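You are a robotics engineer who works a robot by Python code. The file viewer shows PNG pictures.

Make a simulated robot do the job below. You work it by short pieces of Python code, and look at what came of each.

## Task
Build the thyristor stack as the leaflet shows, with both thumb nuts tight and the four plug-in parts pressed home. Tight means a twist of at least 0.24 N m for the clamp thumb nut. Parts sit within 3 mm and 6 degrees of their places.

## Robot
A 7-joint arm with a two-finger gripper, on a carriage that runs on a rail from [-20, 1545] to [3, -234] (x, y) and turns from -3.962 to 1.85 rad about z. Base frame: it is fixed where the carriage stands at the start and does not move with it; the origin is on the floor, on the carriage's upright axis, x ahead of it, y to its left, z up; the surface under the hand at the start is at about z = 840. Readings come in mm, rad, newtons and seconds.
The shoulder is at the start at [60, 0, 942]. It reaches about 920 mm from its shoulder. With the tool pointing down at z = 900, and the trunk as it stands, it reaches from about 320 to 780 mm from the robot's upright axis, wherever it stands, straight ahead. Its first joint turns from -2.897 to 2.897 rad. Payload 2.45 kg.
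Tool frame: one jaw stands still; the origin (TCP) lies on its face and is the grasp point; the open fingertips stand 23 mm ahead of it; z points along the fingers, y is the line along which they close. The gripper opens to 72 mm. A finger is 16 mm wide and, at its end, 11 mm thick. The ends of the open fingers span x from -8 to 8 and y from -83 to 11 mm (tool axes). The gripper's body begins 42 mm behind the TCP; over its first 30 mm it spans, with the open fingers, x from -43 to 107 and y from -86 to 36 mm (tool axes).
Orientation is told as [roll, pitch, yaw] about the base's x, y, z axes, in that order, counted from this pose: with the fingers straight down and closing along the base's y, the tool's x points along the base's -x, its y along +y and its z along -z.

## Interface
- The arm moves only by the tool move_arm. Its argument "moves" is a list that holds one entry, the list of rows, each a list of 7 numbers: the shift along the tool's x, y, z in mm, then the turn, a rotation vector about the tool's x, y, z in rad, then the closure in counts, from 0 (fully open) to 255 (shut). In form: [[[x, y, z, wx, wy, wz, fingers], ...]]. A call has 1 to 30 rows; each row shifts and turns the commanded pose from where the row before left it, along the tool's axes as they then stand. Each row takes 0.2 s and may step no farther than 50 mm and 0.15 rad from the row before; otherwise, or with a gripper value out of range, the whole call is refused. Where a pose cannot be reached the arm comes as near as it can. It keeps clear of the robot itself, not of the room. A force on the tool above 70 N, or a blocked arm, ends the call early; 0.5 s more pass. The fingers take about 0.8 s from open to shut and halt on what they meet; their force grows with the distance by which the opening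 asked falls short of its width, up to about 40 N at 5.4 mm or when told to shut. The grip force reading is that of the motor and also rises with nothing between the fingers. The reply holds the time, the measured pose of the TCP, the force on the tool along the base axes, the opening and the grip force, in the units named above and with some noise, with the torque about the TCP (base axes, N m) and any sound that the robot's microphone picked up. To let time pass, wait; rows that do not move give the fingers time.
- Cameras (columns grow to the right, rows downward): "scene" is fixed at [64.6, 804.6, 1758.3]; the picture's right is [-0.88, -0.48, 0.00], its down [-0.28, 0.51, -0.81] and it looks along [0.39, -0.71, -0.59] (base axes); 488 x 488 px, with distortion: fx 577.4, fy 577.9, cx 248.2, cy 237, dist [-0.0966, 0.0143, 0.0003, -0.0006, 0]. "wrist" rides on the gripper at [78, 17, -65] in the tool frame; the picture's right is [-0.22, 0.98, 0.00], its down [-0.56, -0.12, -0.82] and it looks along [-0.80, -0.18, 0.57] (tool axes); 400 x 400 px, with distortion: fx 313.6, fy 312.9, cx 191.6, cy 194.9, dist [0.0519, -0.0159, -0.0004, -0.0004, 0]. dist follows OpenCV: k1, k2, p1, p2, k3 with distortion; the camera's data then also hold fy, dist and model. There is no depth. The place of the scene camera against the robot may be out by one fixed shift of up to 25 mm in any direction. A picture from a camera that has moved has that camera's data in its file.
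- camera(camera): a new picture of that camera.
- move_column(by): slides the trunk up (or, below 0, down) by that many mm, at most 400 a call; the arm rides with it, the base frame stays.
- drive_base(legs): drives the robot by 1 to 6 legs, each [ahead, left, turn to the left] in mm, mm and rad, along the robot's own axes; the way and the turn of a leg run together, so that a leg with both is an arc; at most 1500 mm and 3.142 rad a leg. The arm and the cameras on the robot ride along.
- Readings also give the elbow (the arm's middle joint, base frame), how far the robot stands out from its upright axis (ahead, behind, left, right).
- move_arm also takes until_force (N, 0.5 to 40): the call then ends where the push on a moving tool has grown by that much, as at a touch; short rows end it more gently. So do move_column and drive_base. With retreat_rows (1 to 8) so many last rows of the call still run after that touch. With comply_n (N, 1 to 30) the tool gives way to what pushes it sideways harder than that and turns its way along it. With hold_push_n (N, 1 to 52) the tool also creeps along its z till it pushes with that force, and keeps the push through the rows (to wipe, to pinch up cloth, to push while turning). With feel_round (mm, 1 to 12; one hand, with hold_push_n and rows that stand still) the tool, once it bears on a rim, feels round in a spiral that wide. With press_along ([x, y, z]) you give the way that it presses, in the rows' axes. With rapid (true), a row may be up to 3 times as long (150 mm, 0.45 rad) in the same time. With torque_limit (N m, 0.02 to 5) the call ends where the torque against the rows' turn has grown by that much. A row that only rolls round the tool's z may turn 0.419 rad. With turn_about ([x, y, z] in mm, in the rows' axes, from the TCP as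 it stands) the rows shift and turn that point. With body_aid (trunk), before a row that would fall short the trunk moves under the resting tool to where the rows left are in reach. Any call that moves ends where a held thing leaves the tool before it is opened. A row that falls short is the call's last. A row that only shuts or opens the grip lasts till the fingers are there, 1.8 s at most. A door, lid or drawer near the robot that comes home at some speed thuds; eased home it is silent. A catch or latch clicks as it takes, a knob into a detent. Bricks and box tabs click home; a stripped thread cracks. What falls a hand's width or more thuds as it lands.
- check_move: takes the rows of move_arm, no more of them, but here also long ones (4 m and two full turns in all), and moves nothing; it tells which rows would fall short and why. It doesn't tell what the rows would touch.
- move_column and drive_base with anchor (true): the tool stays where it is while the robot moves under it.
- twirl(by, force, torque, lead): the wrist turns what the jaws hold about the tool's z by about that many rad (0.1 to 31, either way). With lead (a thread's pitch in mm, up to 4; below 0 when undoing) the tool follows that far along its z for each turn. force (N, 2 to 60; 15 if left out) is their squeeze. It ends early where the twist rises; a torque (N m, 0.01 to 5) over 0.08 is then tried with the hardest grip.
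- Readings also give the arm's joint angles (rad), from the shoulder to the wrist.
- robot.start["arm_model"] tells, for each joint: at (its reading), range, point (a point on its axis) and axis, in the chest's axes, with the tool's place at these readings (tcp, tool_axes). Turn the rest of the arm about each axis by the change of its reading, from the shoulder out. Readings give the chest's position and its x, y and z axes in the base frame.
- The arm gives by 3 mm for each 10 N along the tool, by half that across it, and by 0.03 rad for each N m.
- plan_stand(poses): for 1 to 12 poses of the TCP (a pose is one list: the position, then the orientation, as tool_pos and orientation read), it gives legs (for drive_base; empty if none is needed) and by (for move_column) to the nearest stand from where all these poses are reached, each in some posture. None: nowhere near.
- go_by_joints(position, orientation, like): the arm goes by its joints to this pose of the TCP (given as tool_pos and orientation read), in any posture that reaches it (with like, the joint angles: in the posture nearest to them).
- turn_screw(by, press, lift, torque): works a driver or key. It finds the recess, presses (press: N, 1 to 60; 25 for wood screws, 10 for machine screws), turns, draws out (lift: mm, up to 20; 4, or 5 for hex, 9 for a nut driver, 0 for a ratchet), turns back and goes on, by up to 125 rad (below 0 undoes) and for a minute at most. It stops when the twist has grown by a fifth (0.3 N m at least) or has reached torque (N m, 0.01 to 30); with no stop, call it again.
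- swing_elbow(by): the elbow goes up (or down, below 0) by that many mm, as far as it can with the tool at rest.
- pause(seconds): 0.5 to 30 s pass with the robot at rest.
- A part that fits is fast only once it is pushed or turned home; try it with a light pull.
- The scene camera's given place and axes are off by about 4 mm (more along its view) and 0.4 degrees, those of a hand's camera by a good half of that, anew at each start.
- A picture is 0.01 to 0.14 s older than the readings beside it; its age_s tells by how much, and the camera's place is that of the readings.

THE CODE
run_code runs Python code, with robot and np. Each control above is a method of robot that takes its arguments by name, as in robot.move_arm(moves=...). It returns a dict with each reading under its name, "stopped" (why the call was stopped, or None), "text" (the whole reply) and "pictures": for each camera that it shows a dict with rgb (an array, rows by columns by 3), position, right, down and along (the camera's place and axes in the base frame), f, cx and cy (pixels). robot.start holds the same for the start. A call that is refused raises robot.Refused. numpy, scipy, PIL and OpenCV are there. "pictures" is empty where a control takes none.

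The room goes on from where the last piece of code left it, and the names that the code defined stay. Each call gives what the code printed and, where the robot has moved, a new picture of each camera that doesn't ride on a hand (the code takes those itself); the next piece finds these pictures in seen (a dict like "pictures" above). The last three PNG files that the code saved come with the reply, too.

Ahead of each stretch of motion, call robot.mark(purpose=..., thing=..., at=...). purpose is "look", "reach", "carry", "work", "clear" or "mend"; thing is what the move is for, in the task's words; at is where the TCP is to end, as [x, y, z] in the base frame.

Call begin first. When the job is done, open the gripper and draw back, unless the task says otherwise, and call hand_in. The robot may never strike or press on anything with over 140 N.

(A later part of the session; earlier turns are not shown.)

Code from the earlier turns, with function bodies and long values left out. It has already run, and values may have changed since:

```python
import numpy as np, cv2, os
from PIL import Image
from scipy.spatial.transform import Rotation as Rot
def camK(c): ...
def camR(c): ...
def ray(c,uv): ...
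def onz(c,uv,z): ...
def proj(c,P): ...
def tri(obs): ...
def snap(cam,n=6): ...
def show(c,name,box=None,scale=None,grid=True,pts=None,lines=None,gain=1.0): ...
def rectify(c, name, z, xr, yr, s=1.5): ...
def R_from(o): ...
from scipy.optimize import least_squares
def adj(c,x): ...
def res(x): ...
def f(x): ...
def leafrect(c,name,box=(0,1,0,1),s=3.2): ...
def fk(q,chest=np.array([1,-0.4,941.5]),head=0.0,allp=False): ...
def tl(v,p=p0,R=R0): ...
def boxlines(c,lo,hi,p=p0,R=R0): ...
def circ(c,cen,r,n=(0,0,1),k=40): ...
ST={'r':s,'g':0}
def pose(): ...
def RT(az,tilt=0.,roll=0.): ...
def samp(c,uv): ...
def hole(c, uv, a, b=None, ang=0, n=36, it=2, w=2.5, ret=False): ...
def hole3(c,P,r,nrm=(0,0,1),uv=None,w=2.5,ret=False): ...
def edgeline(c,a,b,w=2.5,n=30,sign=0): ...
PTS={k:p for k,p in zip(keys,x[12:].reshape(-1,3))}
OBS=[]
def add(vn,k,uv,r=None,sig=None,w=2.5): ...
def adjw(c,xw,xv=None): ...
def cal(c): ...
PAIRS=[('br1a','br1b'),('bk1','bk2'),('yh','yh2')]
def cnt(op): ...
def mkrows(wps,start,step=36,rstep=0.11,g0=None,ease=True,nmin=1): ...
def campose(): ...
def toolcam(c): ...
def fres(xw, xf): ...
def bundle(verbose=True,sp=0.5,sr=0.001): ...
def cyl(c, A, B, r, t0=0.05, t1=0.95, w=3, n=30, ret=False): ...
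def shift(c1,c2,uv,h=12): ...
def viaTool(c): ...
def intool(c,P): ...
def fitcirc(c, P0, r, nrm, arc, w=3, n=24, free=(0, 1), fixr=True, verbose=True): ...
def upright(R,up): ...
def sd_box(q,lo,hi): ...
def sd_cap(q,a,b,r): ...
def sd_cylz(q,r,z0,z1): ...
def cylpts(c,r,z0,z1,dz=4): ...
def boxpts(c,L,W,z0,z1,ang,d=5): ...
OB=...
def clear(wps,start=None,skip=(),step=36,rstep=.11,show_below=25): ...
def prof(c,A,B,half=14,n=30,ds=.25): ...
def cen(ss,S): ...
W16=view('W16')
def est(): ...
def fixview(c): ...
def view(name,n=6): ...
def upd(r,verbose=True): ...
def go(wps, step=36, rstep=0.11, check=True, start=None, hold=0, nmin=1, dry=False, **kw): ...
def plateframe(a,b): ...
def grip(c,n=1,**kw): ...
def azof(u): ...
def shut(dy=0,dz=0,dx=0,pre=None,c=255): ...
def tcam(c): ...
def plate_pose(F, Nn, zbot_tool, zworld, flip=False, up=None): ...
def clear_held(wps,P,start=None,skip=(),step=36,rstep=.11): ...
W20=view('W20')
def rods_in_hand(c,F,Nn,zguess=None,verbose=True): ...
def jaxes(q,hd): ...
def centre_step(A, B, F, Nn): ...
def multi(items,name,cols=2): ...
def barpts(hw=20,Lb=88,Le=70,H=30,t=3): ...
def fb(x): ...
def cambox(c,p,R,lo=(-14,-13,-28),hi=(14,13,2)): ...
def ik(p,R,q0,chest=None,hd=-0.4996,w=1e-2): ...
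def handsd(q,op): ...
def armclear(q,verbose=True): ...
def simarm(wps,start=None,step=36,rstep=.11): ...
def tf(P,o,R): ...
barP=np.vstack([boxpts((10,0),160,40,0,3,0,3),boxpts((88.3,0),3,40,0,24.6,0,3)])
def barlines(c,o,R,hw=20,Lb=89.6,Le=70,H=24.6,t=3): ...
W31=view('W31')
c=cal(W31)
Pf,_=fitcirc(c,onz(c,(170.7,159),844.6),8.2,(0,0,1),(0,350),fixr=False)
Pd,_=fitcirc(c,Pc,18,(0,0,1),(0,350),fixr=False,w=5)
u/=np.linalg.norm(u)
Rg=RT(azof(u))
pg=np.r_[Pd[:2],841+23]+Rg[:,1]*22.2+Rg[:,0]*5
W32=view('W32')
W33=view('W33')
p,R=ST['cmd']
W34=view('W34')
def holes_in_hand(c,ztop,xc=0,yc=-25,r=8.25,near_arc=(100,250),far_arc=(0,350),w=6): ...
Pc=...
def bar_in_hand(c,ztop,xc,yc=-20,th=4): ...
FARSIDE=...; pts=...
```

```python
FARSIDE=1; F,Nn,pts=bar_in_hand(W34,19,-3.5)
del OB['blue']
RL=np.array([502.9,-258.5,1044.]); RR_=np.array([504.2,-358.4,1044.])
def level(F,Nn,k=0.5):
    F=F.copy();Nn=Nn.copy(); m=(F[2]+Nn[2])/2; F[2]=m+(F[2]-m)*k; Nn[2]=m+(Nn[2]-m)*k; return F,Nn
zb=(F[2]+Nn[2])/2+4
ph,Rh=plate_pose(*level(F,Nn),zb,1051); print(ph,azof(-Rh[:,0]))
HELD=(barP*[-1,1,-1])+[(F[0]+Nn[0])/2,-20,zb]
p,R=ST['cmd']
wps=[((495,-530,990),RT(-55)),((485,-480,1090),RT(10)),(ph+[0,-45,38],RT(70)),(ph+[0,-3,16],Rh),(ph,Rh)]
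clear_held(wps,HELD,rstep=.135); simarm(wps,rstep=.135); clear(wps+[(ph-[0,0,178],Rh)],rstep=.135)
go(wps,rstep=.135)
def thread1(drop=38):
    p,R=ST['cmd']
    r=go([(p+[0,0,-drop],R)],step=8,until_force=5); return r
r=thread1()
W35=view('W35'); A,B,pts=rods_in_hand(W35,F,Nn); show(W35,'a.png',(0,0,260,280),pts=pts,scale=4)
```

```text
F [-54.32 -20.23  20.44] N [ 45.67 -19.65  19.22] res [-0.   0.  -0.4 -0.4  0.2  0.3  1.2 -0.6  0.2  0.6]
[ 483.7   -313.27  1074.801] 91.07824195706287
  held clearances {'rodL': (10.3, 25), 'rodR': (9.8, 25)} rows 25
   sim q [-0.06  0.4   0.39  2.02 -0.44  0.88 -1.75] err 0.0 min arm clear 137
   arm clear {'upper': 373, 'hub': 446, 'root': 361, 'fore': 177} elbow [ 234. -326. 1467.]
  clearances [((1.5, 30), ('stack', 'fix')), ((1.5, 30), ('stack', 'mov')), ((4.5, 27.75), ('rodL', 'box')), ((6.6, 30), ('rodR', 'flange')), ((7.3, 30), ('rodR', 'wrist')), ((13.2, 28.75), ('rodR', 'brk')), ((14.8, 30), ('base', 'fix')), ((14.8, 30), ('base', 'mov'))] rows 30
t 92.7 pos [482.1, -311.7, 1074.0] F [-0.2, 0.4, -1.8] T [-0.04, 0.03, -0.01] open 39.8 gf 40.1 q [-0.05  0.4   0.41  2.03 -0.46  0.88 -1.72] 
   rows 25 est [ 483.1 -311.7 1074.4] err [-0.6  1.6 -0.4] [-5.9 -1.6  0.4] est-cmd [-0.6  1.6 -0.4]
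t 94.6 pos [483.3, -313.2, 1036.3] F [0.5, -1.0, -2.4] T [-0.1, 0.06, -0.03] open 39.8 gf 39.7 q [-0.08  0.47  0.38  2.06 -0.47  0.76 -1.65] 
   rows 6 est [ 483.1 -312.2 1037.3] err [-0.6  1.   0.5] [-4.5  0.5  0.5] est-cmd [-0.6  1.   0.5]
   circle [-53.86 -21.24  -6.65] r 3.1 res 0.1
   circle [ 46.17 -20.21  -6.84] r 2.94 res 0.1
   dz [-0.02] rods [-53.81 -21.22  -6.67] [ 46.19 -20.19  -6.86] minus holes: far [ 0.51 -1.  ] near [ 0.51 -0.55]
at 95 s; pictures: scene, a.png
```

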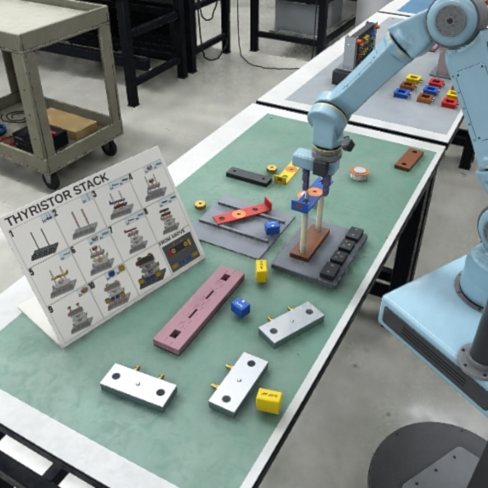

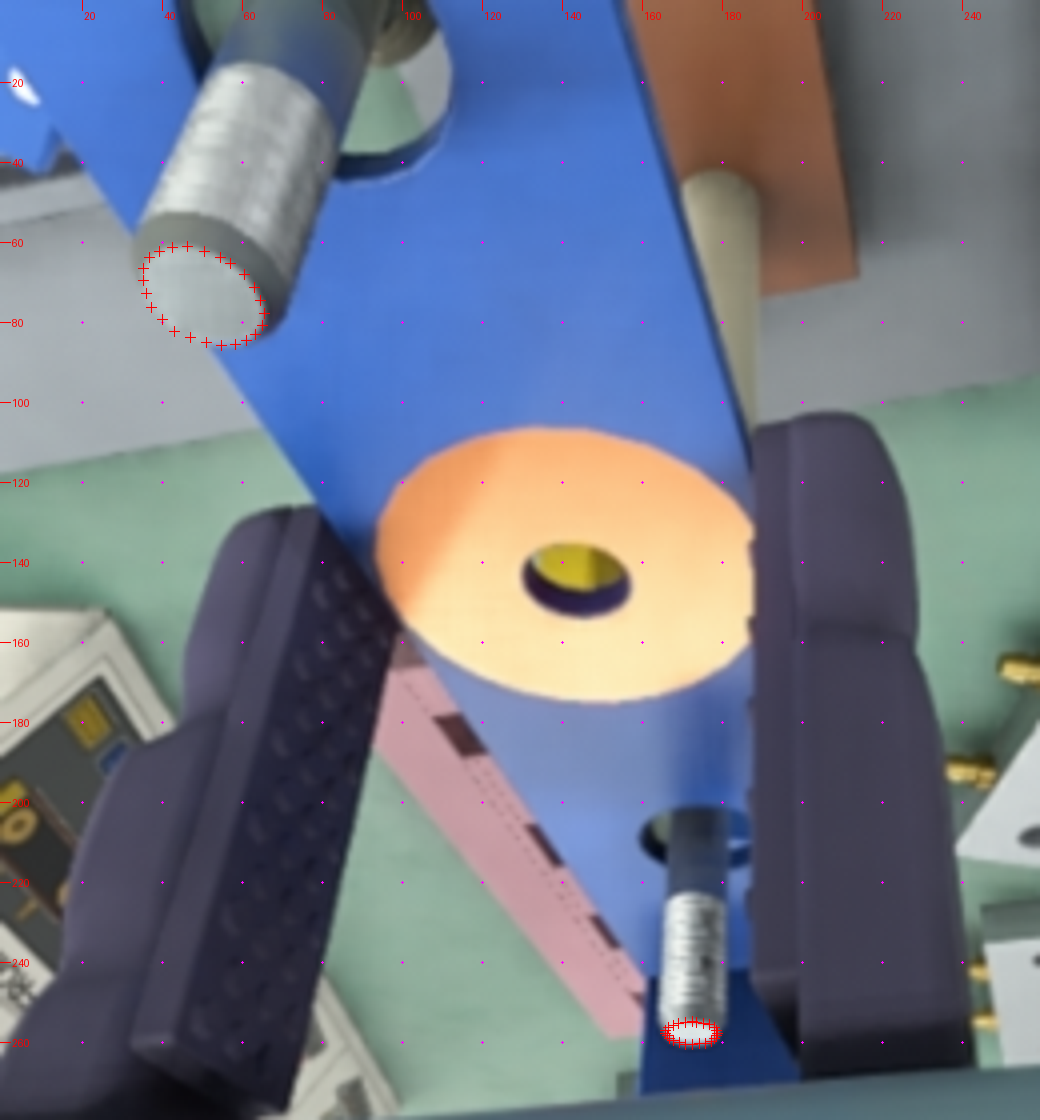

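```python
p,R=centre_step(A,B,F,Nn)
r=go([(p+[0,0,-2],R),(p+[0,0,-20],R)],step=6,until_force=4)
if not r['stopped']:
    p,R=ST['cmd']
    r=go([(p+[0,0,-110],R)],step=22)
    W36=view('W36')
    p,R=ST['cmd']
    r=go([(p+[0,0,-18],R)],step=4,until_force=4)
W37=view('W37'); show(W37,'a.png',scale=2)
print('underside z',est()[0][2]-zb)
```

```text
corr [ 0.51 -0.77  0.  ] yaw mrad 4.5
t 96.1 pos [484.6, -311.7, 1017.2] F [-1.0, -0.6, -2.6] T [-0.09, 0.05, 0.01] open 39.8 gf 40.2 q [-0.09  0.51  0.36  2.08 -0.48  0.7  -1.61] 
   rows 5 est [ 484.7 -311.8 1017.4] err [0.3 1.9 0.6] [-4.8 -0.8  4. ] est-cmd [0.3 1.9 0.6]
t 97.8 pos [484.1, -313.3, 906.5] F [0.1, -0.8, -2.0] T [-0.04, 0.09, -0.01] open 39.8 gf 40.0 q [-0.21  0.74  0.22  2.11 -0.54  0.39 -1.4 ] 
   rows 6 est [ 483.5 -313.4  906.4] err [-0.9  0.3 -0.4] [-6.3 -2.   4. ] est-cmd [-0.9  0.3 -0.4]
t 99.4 pos [485.4, -313.4, 897.3] F [-0.7, -0.3, -1.9] T [-0.04, 0.07, 0.0] open 39.8 gf 39.9 q [-0.22  0.76  0.2   2.11 -0.55  0.36 -1.38] STOP stopped in row 6: the force on the tool changed by as much as was asked; the commanded pose now lies on the row's line, as far along as the tool got
   rows 6 est [ 484.3 -313.2  897.7] err [-0.2  0.5  8.9] [-5.2 -1.4  3.9] est-cmd [-0.2  0.5  0. ]
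underside z 873.8656592810505
at 99 s; pictures: scene, a.png
```

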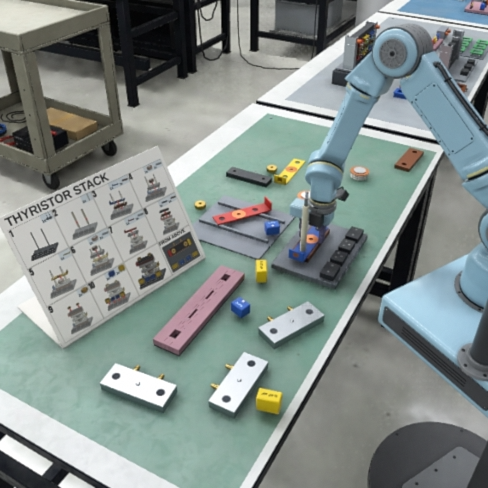

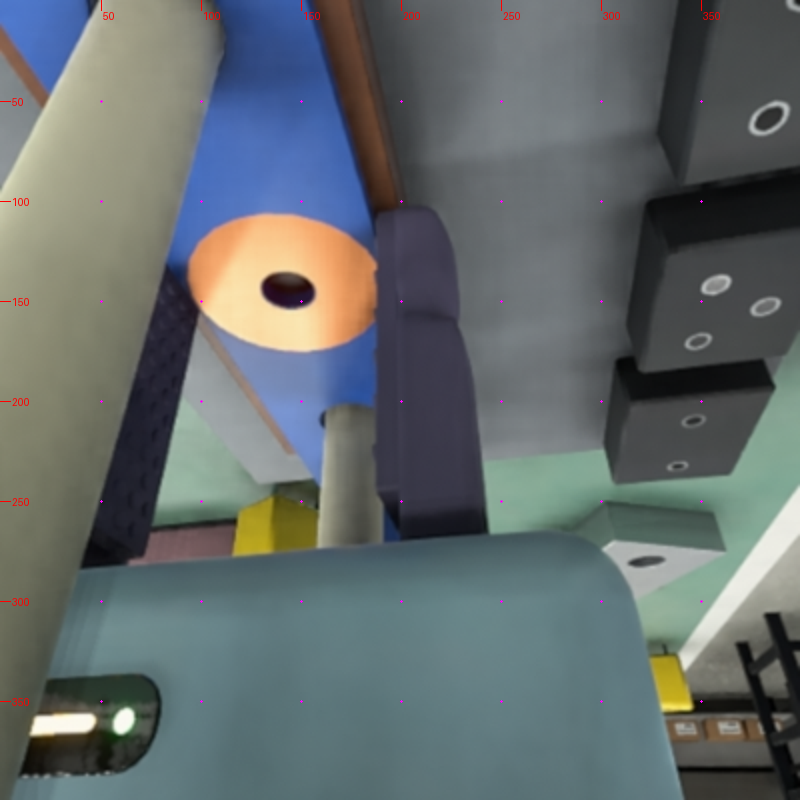

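```python
for k,uv in {'h1a':(308.8,311.1),'h1b':(273,330.3),'h2a':(250.8,362.9),'h2b':(225.8,398.3),'h3a':(115.4,375.5),'h3b':(160,391.7)}.items():
    PTS[k]=onz(cal('S0'),uv,861); add('S0',k,uv,8.2)
for k,uv in {'h1a':(284,137),'h1b':(254,183),'h2a':(258,216),'h2b':(260.5,240.3),'h3a':(166,260.5)}.items(): add('W20',k,uv,8.2,w=2)
add('W23','h1a',(314.3,256.4),8.2);add('W24','h1a',(321,286.4),8.2);add('W37','h1a',(322.5,280),8.2)
PAIRS+= [('h1a','h1b'),('h2a','h2b')]
def ring(vn,k,uv,z=876,r=2.4):
    c=cal(vn); P=onz(c,uv,z); g=c['rgb'].astype(float).mean(2)
    e=circ(c,P,3.6,(0,0,1),24); m=np.zeros(g.shape,np.uint8); cv2.fillPoly(m,[np.round(e*16).astype(np.int32)],1,shift=4)
    best=None
    t=np.linspace(0,2*np.pi,32,endpoint=False)[:,None]
    def score(d): return -samp(c,proj(c,P+[d[0],d[1],0]+r*np.c_[np.cos(t),np.sin(t),0*t])).mean()
    from scipy.optimize import minimize
    so=minimize(score,[0,0],method='Nelder-Mead',options={'initial_simplex':[[0,0],[.4,0],[0,.4]],'xatol':.02,'fatol':.02})
    u2=proj(c,P+[*so.x,0]); print(vn,k,u2.round(1),(P+[*so.x,0]).round(1)); add(vn,k,u2,sig=.35)
for vn,d in {'W20':{'c4a':(279.3,21.3),'c4b':(279,50.5)},'W23':{'g2b':(349,9.7),'g3a':(332.4,98.4),'g3f':(356.4,110),'g3b':(326.8,129.2),'c4a':(328.3,173.2),'c4b':(322.7,198.7)},
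             'W24':{'g2b':(377.7,61),'g3a':(351.5,149),'g3f':(378.2,160.2),'g3b':(343,178.4),'c4a':(342,218.5),'c4b':(334.5,241)},
             'W37':{'g2b':(383.7,58.3),'g3a':(357.3,141.7),'g3f':(382,152.3),'g3b':(348.2,170),'c4a':(346,209.7),'c4b':(338.3,232.3)}}.items():
    for k,uv in d.items(): ring(vn,k,uv)
add('W31','scr',(373,280),sig=.7)
bundle(['h1a','h1b','h2a','h2b','h3a','rodt1','rodt2','so1','so2','g2b','g3a','g3b','g3f','c4a','c4b','thy','thy2','yh','yh2'],sp=.6)
```

```text
S0 h1a [308.94 311.21] d [0.1 0.1] r 8.0
S0 h1b [273.17 330.53] d [0.2 0.2] r 7.85
S0 h2a [250.84 363.04] d [0.  0.1] r 8.01
S0 h2b [225.94 398.48] d [0.1 0.2] r 8.21
S0 h3a [115.65 375.69] d [0.2 0.2] r 7.97
S0 h3b [160.1  391.98] d [0.1 0.3] r 8.15
W20 h1a [284.09 137.23] d [0.1 0.2] r 8.09
W20 h1b [253.92 183.27] d [-0.1  0.3] r 7.94
W20 h2a [257.96 216.09] d [-0.   0.1] r 7.59
W20 h2b [260.48 240.38] d [-0.   0.1] r 7.67
W20 h3a [166.21 260.6 ] d [0.2 0.1] r 7.72
W23 h1a [314.26 256.64] d [-0.   0.2] r 8.01
W24 h1a [321.12 286.35] d [ 0.1 -0.1] r 7.89
W37 h1a [322.82 280.29] d [0.3 0.3] r 8.02
W20 c4a [279.5  21.2] [ 416.5 -240.1  876. ]
W20 c4b [279.3  50.3] [ 416.  -214.1  876. ]
W23 g2b [349.3   9.2] [ 421.9 -327.4  876. ]
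W23 g3a [332.5  98.3] [ 421.6 -291.6  876. ]
W23 g3f [356.6 110. ] [ 410.5 -282.8  876. ]
W23 g3b [326.8 129.3] [ 421.4 -273.8  876. ]
W23 c4a [328.3 173.3] [ 416. -239.  876.]
W23 c4b [322.8 198.8] [ 415.7 -213.   876. ]
W24 g2b [377.6  61. ] [ 423.3 -327.6  876. ]
W24 g3a [351.5 149.2] [ 423.  -291.9  876. ]
W24 g3f [378.3 160.3] [ 411.9 -283.1  876. ]
W24 g3b [343.1 178.3] [ 422.8 -274.   876. ]
W24 c4a [342.  218.5] [ 417.5 -239.4  876. ]
W24 c4b [334.5 241.1] [ 417.2 -213.6  876. ]
W37 g2b [384.   58.9] [ 422.5 -326.8  876. ]
W37 g3a [357.5 142.1] [ 422.1 -290.8  876. ]
W37 g3f [382.3 153. ] [ 410.9 -281.9  876. ]
W37 g3b [348.7 170.3] [ 421.9 -272.8  876. ]
W37 c4a [346.3 210. ] [ 416.4 -237.8  876. ]
W37 c4b [338.4 232.7] [ 416.  -211.7  876. ]
cost 381.8 n 361 scene [  5.604 -12.554 -14.853] [5.393 3.775 7.913] 
wrist [ 0.019  0.312 -2.115] [-4.278  1.342  0.849] sd [0.394 0.536 0.449] [1.584 1.515 1.374] fing [ -0.069   0.041  -0.076   7.716   0.863 -30.862]
  W0 [ 0.27 -0.16  0.21] [ 0.1  -0.69 -0.57]
  W1 [-0.04  0.03  0.03] [-0.23 -0.1   0.08]
  W10 [-0.17 -0.11  0.77] [-0.19 -0.09 -0.1 ]
  W12 [-0.19  0.08 -0.6 ] [0.07 0.18 0.  ]
  W18 [0.01 0.16 0.23] [ 0.11 -0.05  0.03]
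  W2 [-0.46 -0.87 -0.13] [0.21 0.19 0.77]
  W20 [0.19 0.33 0.59] [ 1.06 -0.22 -0.55]
  W21 [-0.07  0.15 -0.06] [-0.02  0.03  0.07]
  W23 [ 0.47  0.22 -0.13] [ 0.02 -0.13 -0.28]
  W24 [-0.59 -0.08  0.19] [0.22 0.15 0.46]
  W3 [-0.45  0.03  0.82] [ 0.32  0.24 -0.65]
  W31 [24.24  1.24 -1.86] [ 0.96 -0.1   1.09]
  W37 [-0.08 -0.24 -0.43] [-0.59 -0.06  0.03]
  W6 [0.05 0.07 0.09] [ 0.   -0.03  0.02]
  outlier W1 scr [ 20.6 -10.9]
  outlier W0 scr [ 5.1 -8.2]
  outlier W2 scr [-2.7  0.2]
  outlier W31 scr [  1.2 -34.1]
  yh [ 727.  -709.3  844.4] [0.9 0.8 0.7]
  rodt1 [ 504.4 -358.1 1043.8] [0.6 0.5 0.7]
  thy [ 604.  -512.3  866. ] [0.8 0.6 0.8]
  so1 [ 418.  -406.2  875.8] [0.8 0.7 1.3]
  so2 [ 417.6 -380.5  875.8] [0.8 0.6 1.3]
  thy2 [ 524.3 -724.   866. ] [0.7 0.8 0.8]
  yh2 [ 721.8 -609.4  844.4] [1.1 0.8 0.7]
  rodt2 [ 503.2 -258.5 1043.9] [0.7 0.7 0.6]
  h1a [404.6 -82.8 859.7] [0.7 1.1 0.8]
  h1b [446.3   8.1 859.7] [0.9 1.1 0.8]
  h2a [443.9 109.8 859.3] [1.  1.5 1. ]
  h2b [442.4 209.8 859.3] [1.1 1.5 1. ]
  h3a [658.8 269.5 859.3] [1.4 1.8 1.2]
  c4a [ 416.6 -239.4  876. ] [0.6 0.9 0.9]
  c4b [ 416.2 -213.3  875.8] [0.6 1.  0.8]
  g2b [ 421.9 -326.5  874.6] [0.9 1.2 1.7]
  g3a [ 421.9 -291.1  875.3] [0.8 1.4 1.4]
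  g3f [ 410.8 -282.4  875.4] [0.9 1.4 1.3]
  g3b [ 421.8 -273.4  875.5] [0.7 1.5 1.3]
at 99 s; pictures: none, as the robot has not moved
```

```python
OBS[:]=[o for o in OBS if not(o[0]=='W31' and o[1]=='scr')]; add('W31','scr2',(373,280),sig=.7)
bundle(['h1a','h1b','h2a','h2b','h3a','rodt1','rodt2','so1','so2','g2b','g3a','g3b','g3f','c4a','c4b','thy','thy2','yh','yh2'],sp=.6)
c,u=plateframe(PTS['h1b'],PTS['h1a']); v=np.cross([0,0,1],u); print(c,azof(u))
for vn,uv in [('W20',(270.5,122.3)),('W20',(312.3,128.8)),('W20',(266.5,192.7)),('W23',(298.5,245.5)),('W23',(352,250.5))]:
    P=onz(cal(vn),uv,c[2]); print(((P-c)@u).round(1),((P-c)@v).round(1))
for vn,uv in [('W20',(242.5,139.5)),('W20',(258,141.5)),('W20',(242,167.5))]:
    P=onz(cal(vn),uv,850); print('nipple',((P-c)@u).round(1),((P-c)@v).round(1))
show(W20,'a.png',(225,105,320,200),scale=10)
```

```text
cost 22.0 n 361 scene [  5.914 -12.545 -15.355] [5.155 3.147 7.695] 
wrist [-0.099  0.165 -2.012] [-5.822  0.39   1.462] sd [0.388 0.528 0.402] [1.493 1.363 1.26 ] fing [ -0.032  -0.155  -0.109   7.706   0.863 -30.798]
  W0 [ 0.35 -0.08  0.25] [ 0.16 -0.51  0.04]
  W1 [-0.12  0.02  0.17] [-0.24  0.04  0.06]
  W10 [0.04 0.02 0.49] [-0.13 -0.07 -0.  ]
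  W12 [-0.16  0.08 -0.5 ] [0.06 0.16 0.01]
  W18 [ 0.24 -0.06  0.13] [ 0.03 -0.08 -0.09]
  W2 [-0.03 -0.16 -0.48] [ 0.38  0.16 -0.04]
  W20 [0.1  0.26 0.41] [ 0.7  -0.12 -0.32]
  W21 [ 0.02  0.07 -0.07] [-0.07  0.    0.06]
  W23 [ 0.5   0.01 -0.13] [ 0.08 -0.14 -0.06]
  W24 [-0.67 -0.04  0.15] [0.15 0.15 0.41]
  W3 [-0.29 -0.05 -0.02] [-0.06  0.04 -0.15]
  W31 [ 0.07  0.05 -0.08] [0.09 0.   0.08]
  W37 [-0.18 -0.24 -0.48] [-0.67 -0.05 -0.07]
  W6 [0.1  0.11 0.19] [ 0.   -0.07  0.04]
  yh [ 728.6 -710.   843.8] [0.9 0.8 0.7]
  rodt1 [ 504.5 -358.3 1043.9] [0.6 0.5 0.7]
  thy [ 604.8 -512.8  866. ] [0.8 0.6 0.8]
  so1 [ 418.4 -406.4  875.8] [0.8 0.6 1.3]
  so2 [ 418.1 -380.7  875.8] [0.8 0.6 1.3]
  thy2 [ 524.8 -724.7  866. ] [0.7 0.7 0.8]
  yh2 [ 723.5 -610.1  843.8] [1.  0.7 0.7]
  rodt2 [ 503.5 -258.7 1044. ] [0.6 0.7 0.6]
  h1a [405.1 -82.8 860. ] [0.7 1.  0.8]
  h1b [446.7   8.2 860. ] [0.8 1.  0.8]
  h2a [444.4 109.9 859.6] [0.9 1.5 1. ]
  h2b [442.9 209.8 859.6] [1.1 1.5 1. ]
  h3a [659.4 269.4 859.8] [1.3 1.8 1.2]
  c4a [ 416.9 -239.3  875.9] [0.6 0.9 0.8]
  c4b [ 416.5 -213.2  875.8] [0.6 1.  0.8]
  g2b [ 422.6 -327.1  875.4] [0.9 1.1 1.7]
  g3a [ 422.3 -291.6  875.8] [0.7 1.4 1.4]
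  g3f [ 411.3 -282.9  875.8] [0.8 1.4 1.3]
  g3b [ 422.2 -273.8  875.9] [0.7 1.5 1.3]
[425.908 -37.298 859.963] 65.37328196806551
-70.7 -27.8
-71.5 26.5
68.0 28.6
-69.6 -26.4
-70.8 26.6
nipple -26.9 -45.8
nipple -27.7 -24.4
nipple 28.0 -26.2
at 99 s; pictures: a.png
```

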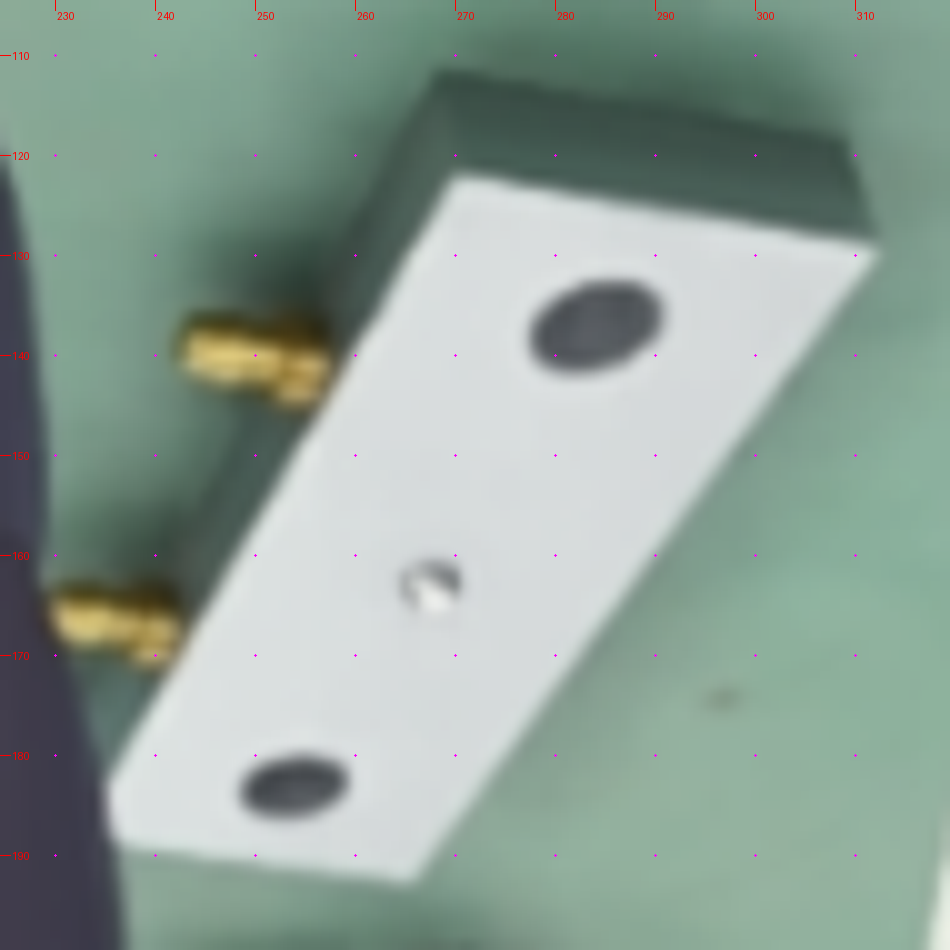

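```python
RL=np.r_[PTS['rodt2'][:2],1044.]; RR_=np.r_[PTS['rodt1'][:2],1044.]; RR_[:2]=RL[:2]+(RR_-RL)[:2]/np.linalg.norm(RR_-RL)*100
SCEN=(RL+RR_)/2; SAZ=azof(RL-RR_); print(SCEN,SAZ)
OB['stack']=np.vstack([OB['stack'],tf(barP,np.r_[SCEN[:2],872.5],Rot.from_euler('z',SAZ,degrees=True).as_matrix())])
def hsP(c,az):
    P=np.vstack([boxpts((0,0),140,54,840,860,0,4),boxpts((28,-36),9,20,845,855,0,3),boxpts((-28,-36),9,20,845,855,0,3)])
    return tf(P,np.r_[c[:2],0],Rot.from_euler('z',az,degrees=True).as_matrix())
OB['h1']=hsP(c,azof(u)); c2,u2=plateframe(PTS['h2b'],PTS['h2a']); OB['h2']=hsP(c2,azof(u2))
Rg=RT(azof(u)); pg=np.r_[c[:2],846+23]+Rg[:,1]*(27+4)
p,R=ST['cmd']
def rise(p,R,op,z=1085,dy=1.5): return [(p+R[:,1]*dy+[0,0,8],R,cnt(op)),(np.r_[(p+R[:,1]*dy)[:2],(p[2]+z)/2],R,cnt(op)),(np.r_[(p+R[:,1]*dy)[:2],z],R,cnt(op))]
wps=rise(p,R,48)+[((440,-190,1105),RT(80),cnt(60)),(pg+[3,-10,110],Rg,cnt(68)),(pg+[0,0,35],Rg,cnt(68)),(pg,Rg,cnt(68))]
g=ST['g'];ST['g']=cnt(48); clear(wps,start=(p,R)); simarm(wps); ST['g']=g
robot.mark(purpose='clear',thing='blue bus bar',at=list(wps[2][0]))
grip(cnt(48))
robot.mark(purpose='reach',thing='heat sink 1',at=list(pg))
go(wps)
W38=view('W38'); show(W38,'a.png',pts=proj(cal(W38),[PTS['h1a'],PTS['h1b']]),scale=2)
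Sav=snap('scene',30)
a=leafrect(cal(Sav),None,(0.76,1,0.6,.9),7); b=leafrect(cal(Sav),None,(0.28,.52,0.31,.61),7); h=min(len(a),len(b))
Image.fromarray(np.clip(np.hstack([a[:h],b[:h]]).astype(float)*1.3,0,255).astype(np.uint8)).save('b.png')
```

```text
[ 503.997 -308.718 1044.   ] 90.56772131250298
  clearances [((3.5, 0.25), ('stack', 'fix')), ((4.0, 19), ('h1', 'fix')), ((4.7, 0.25), ('rodL', 'box')), ((6.1, 0.25), ('rodR', 'flange')), ((7.7, 0.25), ('stack', 'mov')), ((10.0, 18.25), ('h1', 'mov')), ((10.1, 0.25), ('rodR', 'wrist')), ((13.0, 0.25), ('rodR', 'brk'))] rows 19
   sim q [-1.01  0.8   0.12  2.16 -0.49  0.23 -0.19] err 0.0 min arm clear 29
   arm clear {'upper': 312, 'hub': 321, 'root': 273, 'fore': 213} elbow [ 332.  -99. 1361.]
t 100.0 pos [484.5, -312.1, 896.5] F [-0.03, 0.17, -0.95] T [0.0, -0.02, 0.0] open 47.7 gf 0.1 q [-0.22  0.76  0.2   2.11 -0.55  0.36 -1.38] 
t 104.3 pos [399.3, -23.9, 868.2] F [0.1, -0.1, 0.6] T [-0.04, 0.0, -0.02] open 67.7 gf 0.0 q [-0.99  0.81  0.14  2.15 -0.58  0.24 -0.11] 
   rows 19 est [399.  -24.3 868.9] err [ 1.2  0.1 -0.1] [-1.  -4.7  5.8] est-cmd [ 1.2  0.1 -0.1]
at 104 s; pictures: scene, a.png, b.png
```

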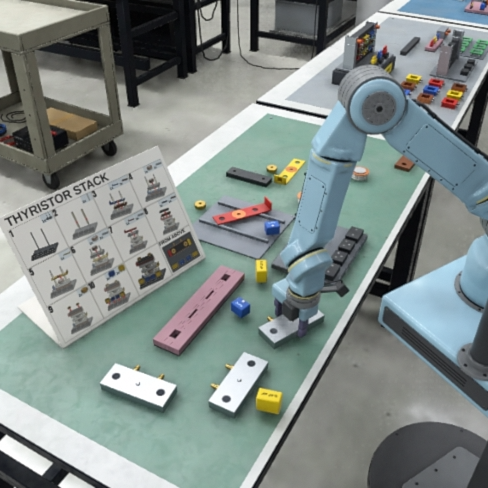

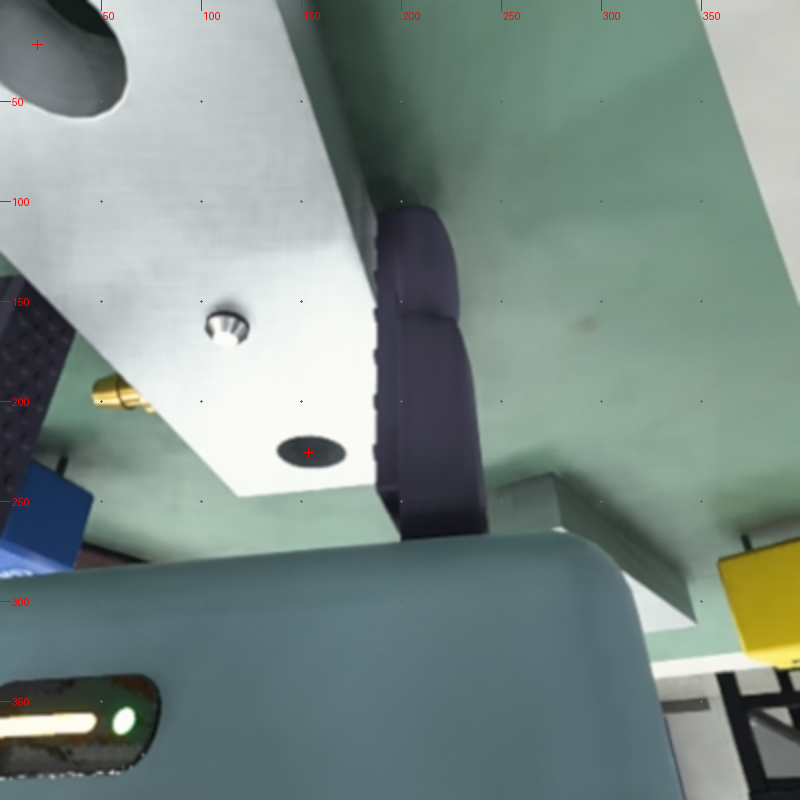

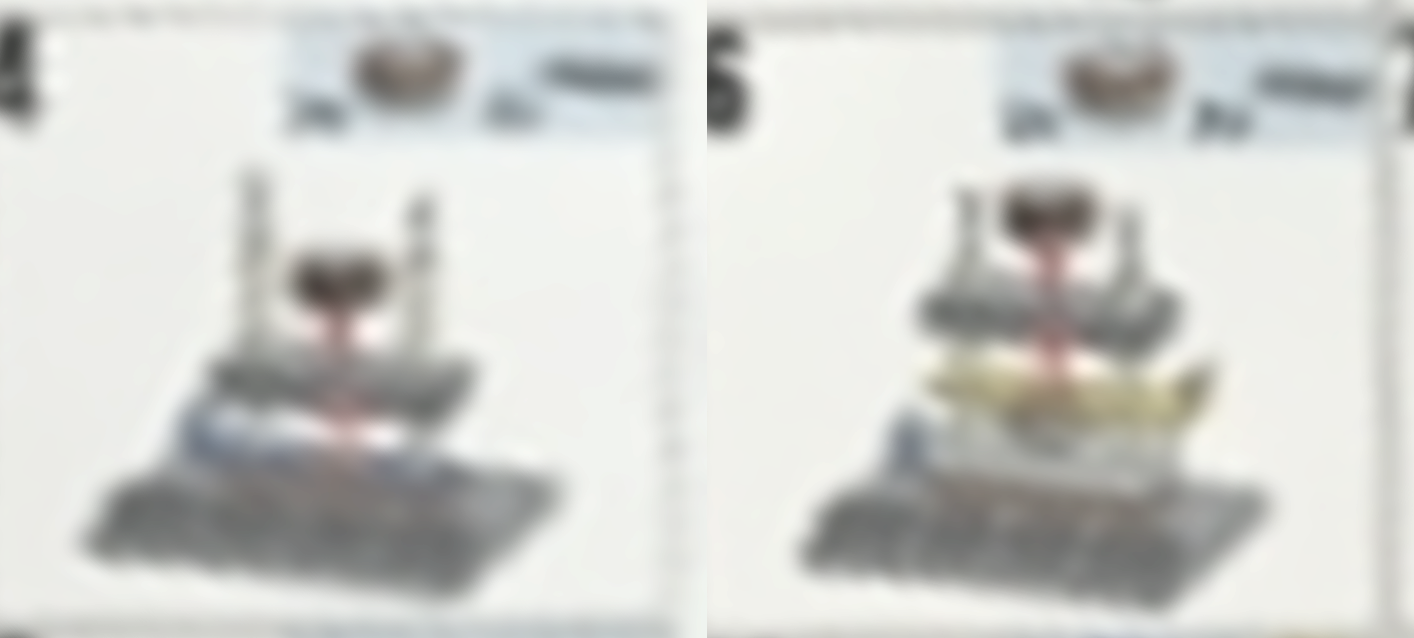

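```python
def plate_in_hand(c,ztop,xc,yc,r=8.3,near_arc=(110,250),far_arc=(0,350),wn=10,wf=4):
    t=tcam(c)
    F,pf=fitcirc(t,(xc-50,yc,ztop),r,(0,0,-1),far_arc,w=wf,verbose=False)
    Nn,pn=fitcirc(t,(xc+50,yc,ztop),r,(0,0,-1),near_arc,w=wn,verbose=False)
    uF,uN=proj(t,F),proj(t,Nn)
    def mod(x):
        e=np.array([1,x[3],x[4]]);e/=np.linalg.norm(e); return x[:3]-50*e,x[:3]+50*e
    def f(x):
        a,b=mod(x); return np.r_[(proj(t,a)-uF)/.3,(proj(t,b)-uN)/1.0,(x[2]-ztop)/.7,x[4]/.01,(x[1]-yc)/.4,x[3]/.01]
    so=least_squares(f,[xc,yc,ztop,0,0]); a,b=mod(so.x)
    print('   F',a.round(2),'N',b.round(2),'res',so.fun.round(1))
    return a,b,np.vstack([pf,pn])
shut(dy=-2.3,pre=cnt(60))
W39=view('W39'); ztop=intool(W39,PTS['h1b'])[2]; xc=intool(W39,c)[0]; print(ztop,xc)
F,Nn,pts=plate_in_hand(W39,ztop,xc,-27)
show(W39,'a.png',(0,0,260,280),pts=pts,scale=3)
```

```text
t 105.4 pos [399.2, -25.7, 869.4] F [0.5, -0.1, 1.4] T [-0.23, 0.09, 0.02] open 55.8 gf 39.5 q [-0.98  0.81  0.14  2.15 -0.58  0.24 -0.11] 
8.513241977061927 -0.059818295023834005
   F [-50.08 -28.21   8.81] N [ 49.9  -27.21   7.68] res [ 0.5  0.2  0.2 -0.5 -0.4 -1.1 -1.8  1. ]
at 105 s; pictures: scene, a.png
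```

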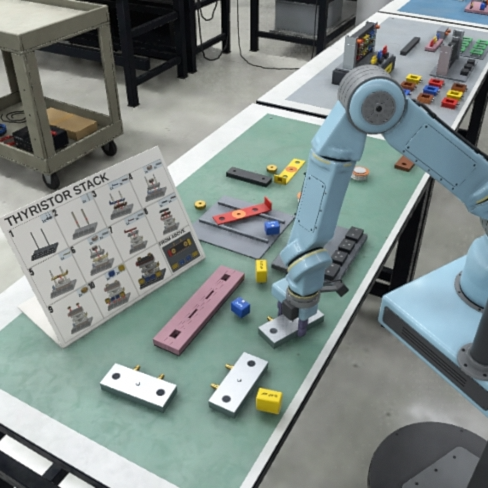

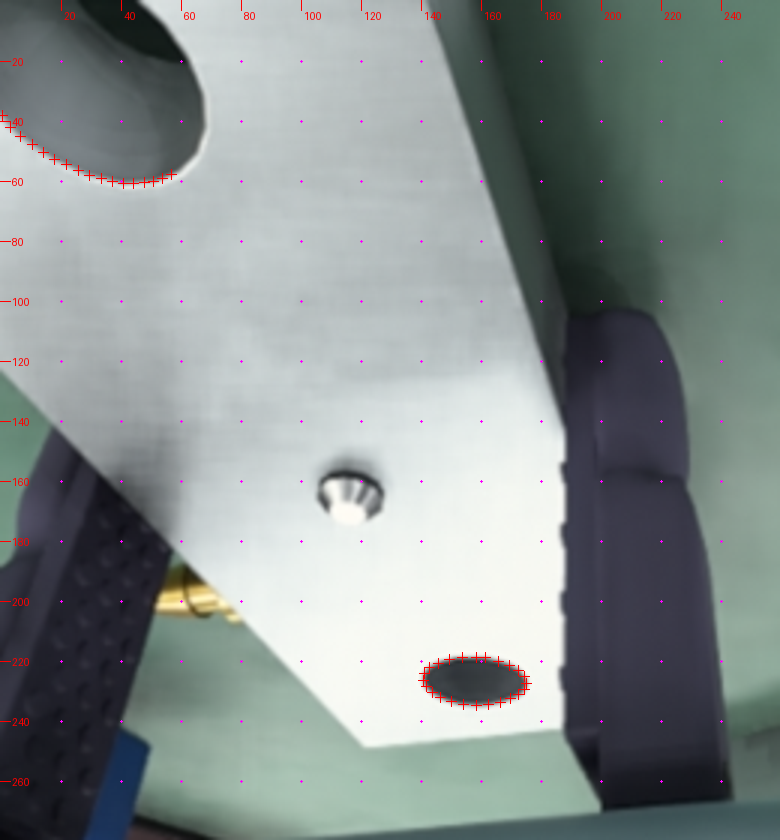

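```python
F,Nn,pts=plate_in_hand(W39,ztop,xc,-28,near_arc=(100,200))
del OB['h1']
zb=(F[2]+Nn[2])/2+20
ph,Rh=plate_pose(*level(F,Nn,0.3),zb,1052); print(ph,azof(-Rh[:,0]))
HELD=boxpts((0,-28),140,56,zb-20,zb,0)
p,R=ST['cmd']
wps=[(p+[0,0,45],R),((420,-110,1040),RT(74)),(ph+[-10,75,36],RT(86)),(ph+[0,3,16],Rh),(ph,Rh)]
clear_held(wps,HELD); simarm(wps)
robot.mark(purpose='carry',thing='heat sink 1',at=list(ph-[0,0,175]))
go(wps)
r=thread1(39)
W40=view('W40'); F,Nn,_=plate_in_hand(W39,ztop,xc,-28,near_arc=(100,200)); A,B,pts=rods_in_hand(W40,F,Nn); show(W40,'a.png',(0,0,260,280),pts=pts,scale=3)
print(shift(W39,W40,(116,165),12))
```

```text
F [-50.6  -28.44   9.13] N [ 49.39 -27.78   8.6 ] res [ 0.2  0.2 -0.1 -0.1  0.5 -0.5 -0.3  0.7]
[ 475.9   -309.802 1080.864] 90.94385273387363
  held clearances {'rodL': (8.1, 14), 'rodR': (7.9, 14)} rows 14
   sim q [ 0.01  0.39  0.48  2.04 -0.48  0.89 -1.7 ] err 0.0 min arm clear 185
   arm clear {'upper': 377, 'hub': 453, 'root': 369, 'fore': 185} elbow [ 225. -331. 1470.]
t 108.6 pos [473.5, -308.8, 1080.7] F [-0.1, -0.4, -3.1] T [-0.01, 0.08, -0.02] open 55.8 gf 39.5 q [ 0.04  0.39  0.52  2.05 -0.51  0.9  -1.68] 
   rows 14 est [ 474.  -308.4 1080.8] err [-1.9  1.4 -0.1] [ 1.8  0.6 -2.2] est-cmd [-1.9  1.4 -0.1]
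t 110.8 pos [475.9, -308.0, 1041.0] F [-0.3, 0.7, -2.6] T [-0.03, 0.09, -0.02] open 55.8 gf 39.3 q [ 0.    0.46  0.48  2.09 -0.54  0.78 -1.58] 
   rows 6 est [ 476.3 -308.3 1041.7] err [ 0.4  1.5 -0.2] [ 2.2 -1.1 -2.6] est-cmd [ 0.4  1.5 -0.2]
   F [-50.6  -28.44   9.13] N [ 49.39 -27.78   8.6 ] res [ 0.2  0.2 -0.1 -0.1  0.5 -0.5 -0.3  0.7]
   circle [-49.73 -28.48  -2.14] r 2.94 res 0.05
   circle [ 50.09 -28.09  -2.52] r 3.0 res 0.24
   dz [0.11] rods [-49.95 -28.56  -2.03] [ 50.04 -28.17  -2.4 ] minus holes: far [ 0.65 -0.12] near [ 0.65 -0.38]
[0.369 0.47 ]
at 111 s; pictures: scene, a.png
```

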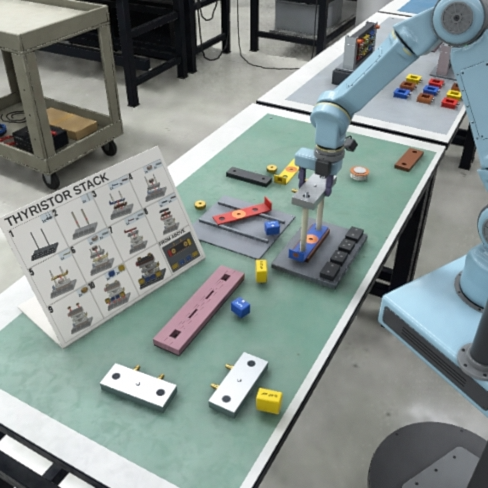

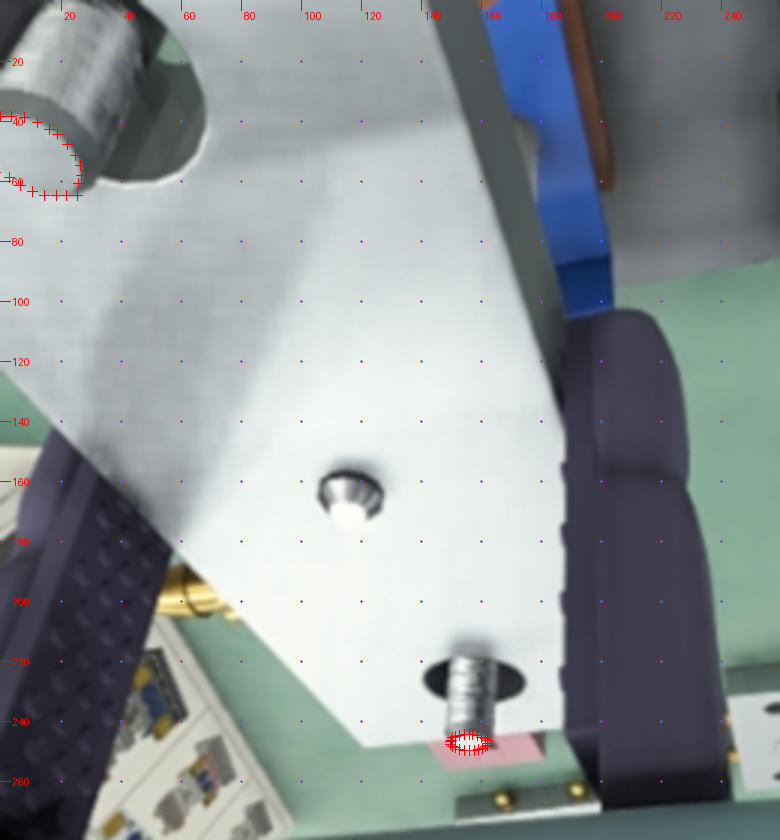

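```python
def lower_plate(A,B,F,Nn,zb,zseat,f1=5,f2=5):
    p,R=centre_step(A,B,F,Nn)
    r=go([(p+[0,0,-2],R),(p+[0,0,-20],R)],step=6,until_force=f1)
    if r['stopped']: return r
    p,R=ST['cmd']; d=est()[0][2]-zb-zseat-8
    if d>3:
        r=go([(p+[0,0,-d],R)],step=22)
        p,R=ST['cmd']
    r=go([(p+[0,0,-16],R)],step=4,until_force=f2)
    print('underside z',est()[0][2]-zb)
    return r
r=lower_plate(A,B,F,Nn,zb,877)
W41=view('W41'); show(W41,'a.png',scale=2)
S7=snap('scene',8); show(S7,'b.png',(270,190,370,280))
```

```text
corr [ 0.65 -0.25  0.  ] yaw mrad -2.7
t 112.2 pos [475.5, -308.8, 1021.0] F [-0.2, 0.1, -3.3] T [0.03, 0.09, -0.02] open 55.8 gf 38.9 q [-0.02  0.5   0.46  2.1  -0.55  0.71 -1.53] 
   rows 5 est [ 475.5 -308.8 1020.5] err [-0.7  1.7 -1.3] [ 2.6  0.1 -5.5] est-cmd [-0.7  1.7 -1.3]
t 113.7 pos [475.4, -307.5, 914.8] F [-0.3, -0.4, -2.7] T [0.0, 0.06, -0.02] open 55.8 gf 39.4 q [-0.17  0.72  0.28  2.14 -0.65  0.4  -1.29] 
   rows 6 est [ 475.4 -308.   914.6] err [-0.7  2.5 -0.7] [-0.6 -2.8  2.4] est-cmd [-0.7  2.5 -0.7]
t 115.3 pos [474.8, -308.9, 904.9] F [-0.2, -0.2, -2.7] T [0.0, 0.1, -0.02] open 55.8 gf 39.5 q [-0.18  0.74  0.26  2.14 -0.66  0.38 -1.28] STOP stopped in row 5: the force on the tool changed by as much as was asked; the commanded pose now lies on the row's line, as far along as the tool got
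   rows 5 est [ 474.7 -308.4  905.2] err [-1.5  2.1  6. ] [-1.3 -3.8  1.6] est-cmd [-1.5  2.1  0. ]
underside z 876.3750040050809
at 115 s; pictures: scene, a.png, b.png
```

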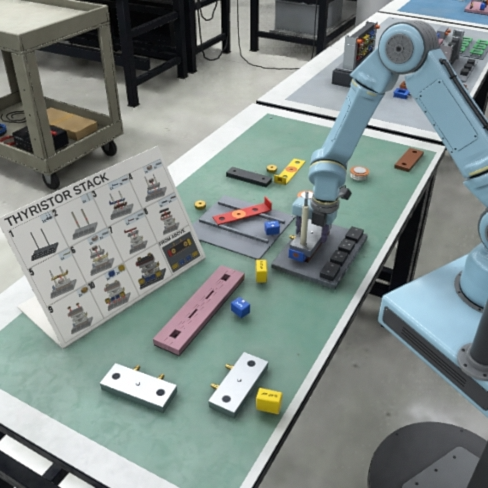

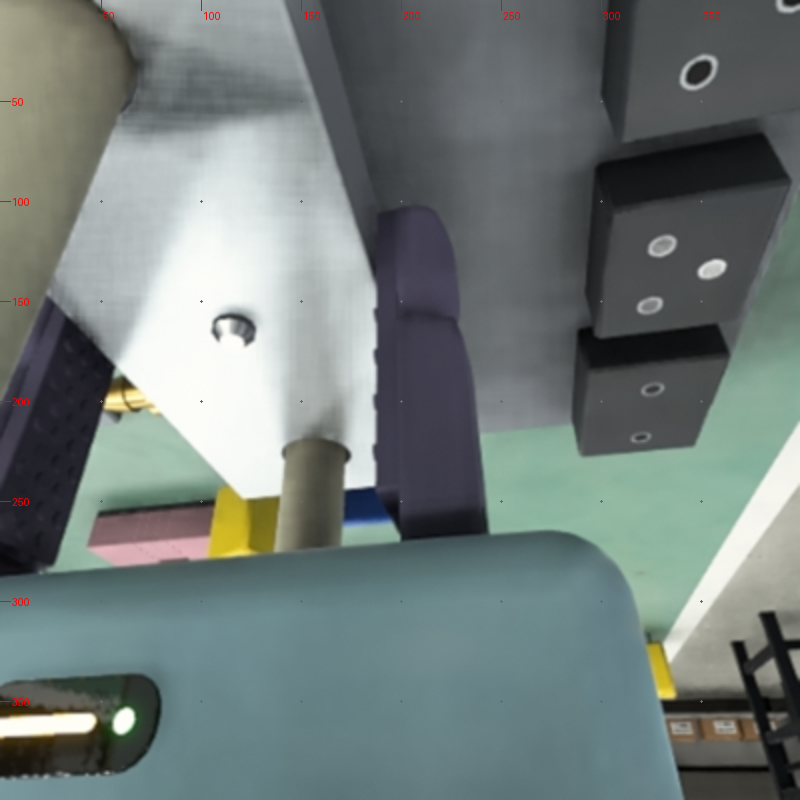

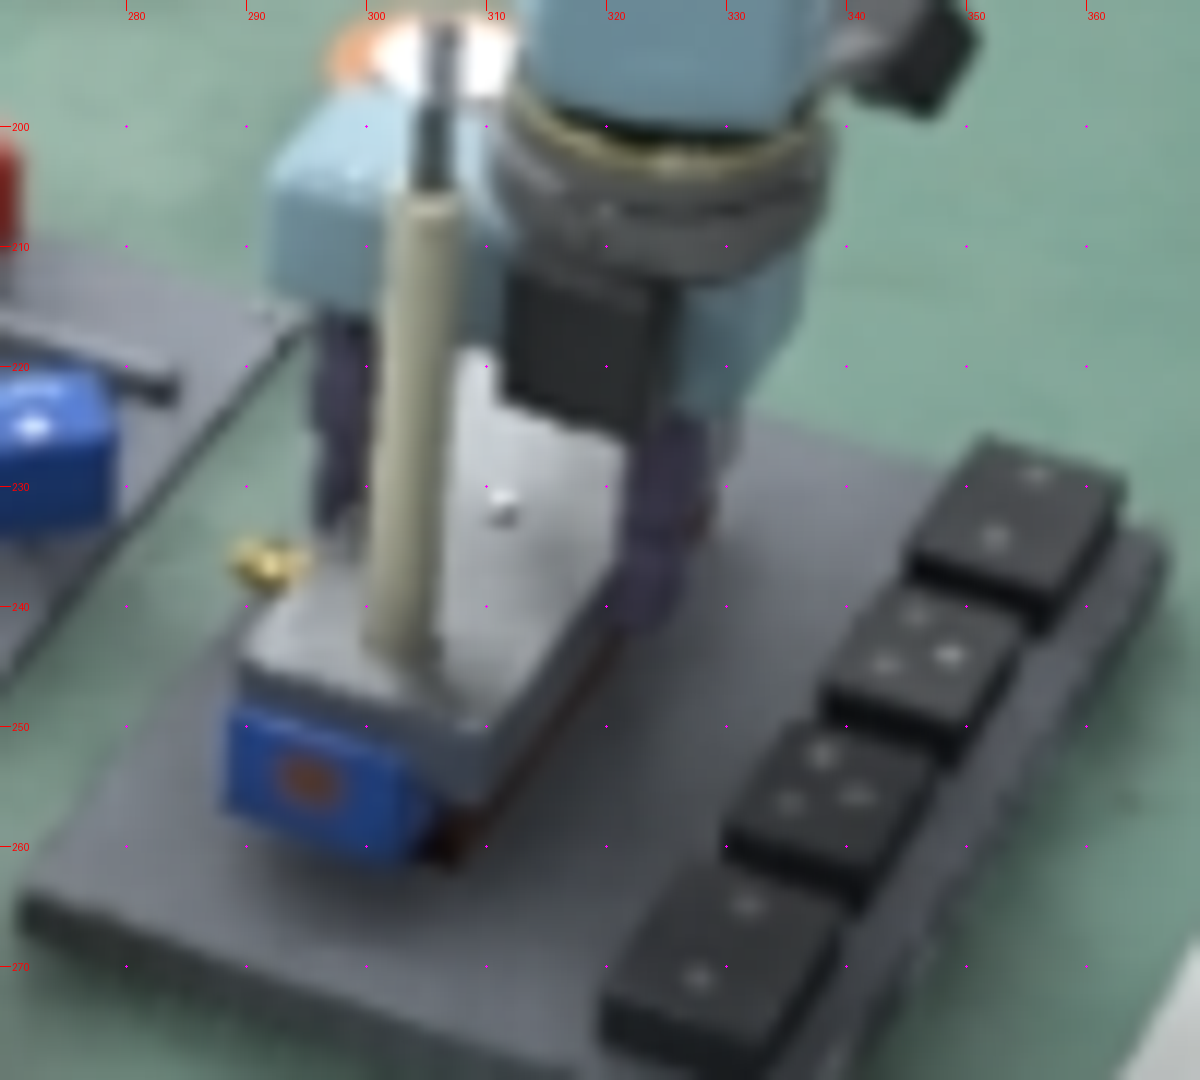

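```python
p,R=toolcam(W41); PIN=p+R@((F+Nn)/2); print('pin',PIN)
for vn,k in [('W1','thy'),('W1','thy2'),('W0','thy')]:
    for z in (863.5,):
        P,pts=fitcirc(cal(vn),np.r_[PTS[k][:2],z],28,(0,0,1),(60,300),fixr=False,w=3)
L=[circ(cal('W31'),np.r_[PTS['thy2'][:2],z],r) for z,r in [(840,19),(863,28),(861,28)]]
L2=[circ(cal('W16'),np.r_[PTS['thy'][:2],z],r) for z,r in [(866,19),(863,28),(861,28)]]
multi([(W31,(230,220,310,275),8,{'lines':L}),(W16,(0,65,80,125),8,{'lines':L2}),(W31,(230,220,310,275),8),(W16,(0,65,80,125),8)],'a.png')
```

```text
pin [ 502.807 -307.216  896.466]
   circle [ 604.03 -513.3   863.5 ] r 28.68 res 0.07
   circle [ 524.49 -724.33  863.5 ] r 28.86 res 0.08
   circle [ 599.59 -511.4   863.5 ] r 28.04 res 0.9
at 115 s; pictures: a.png
```

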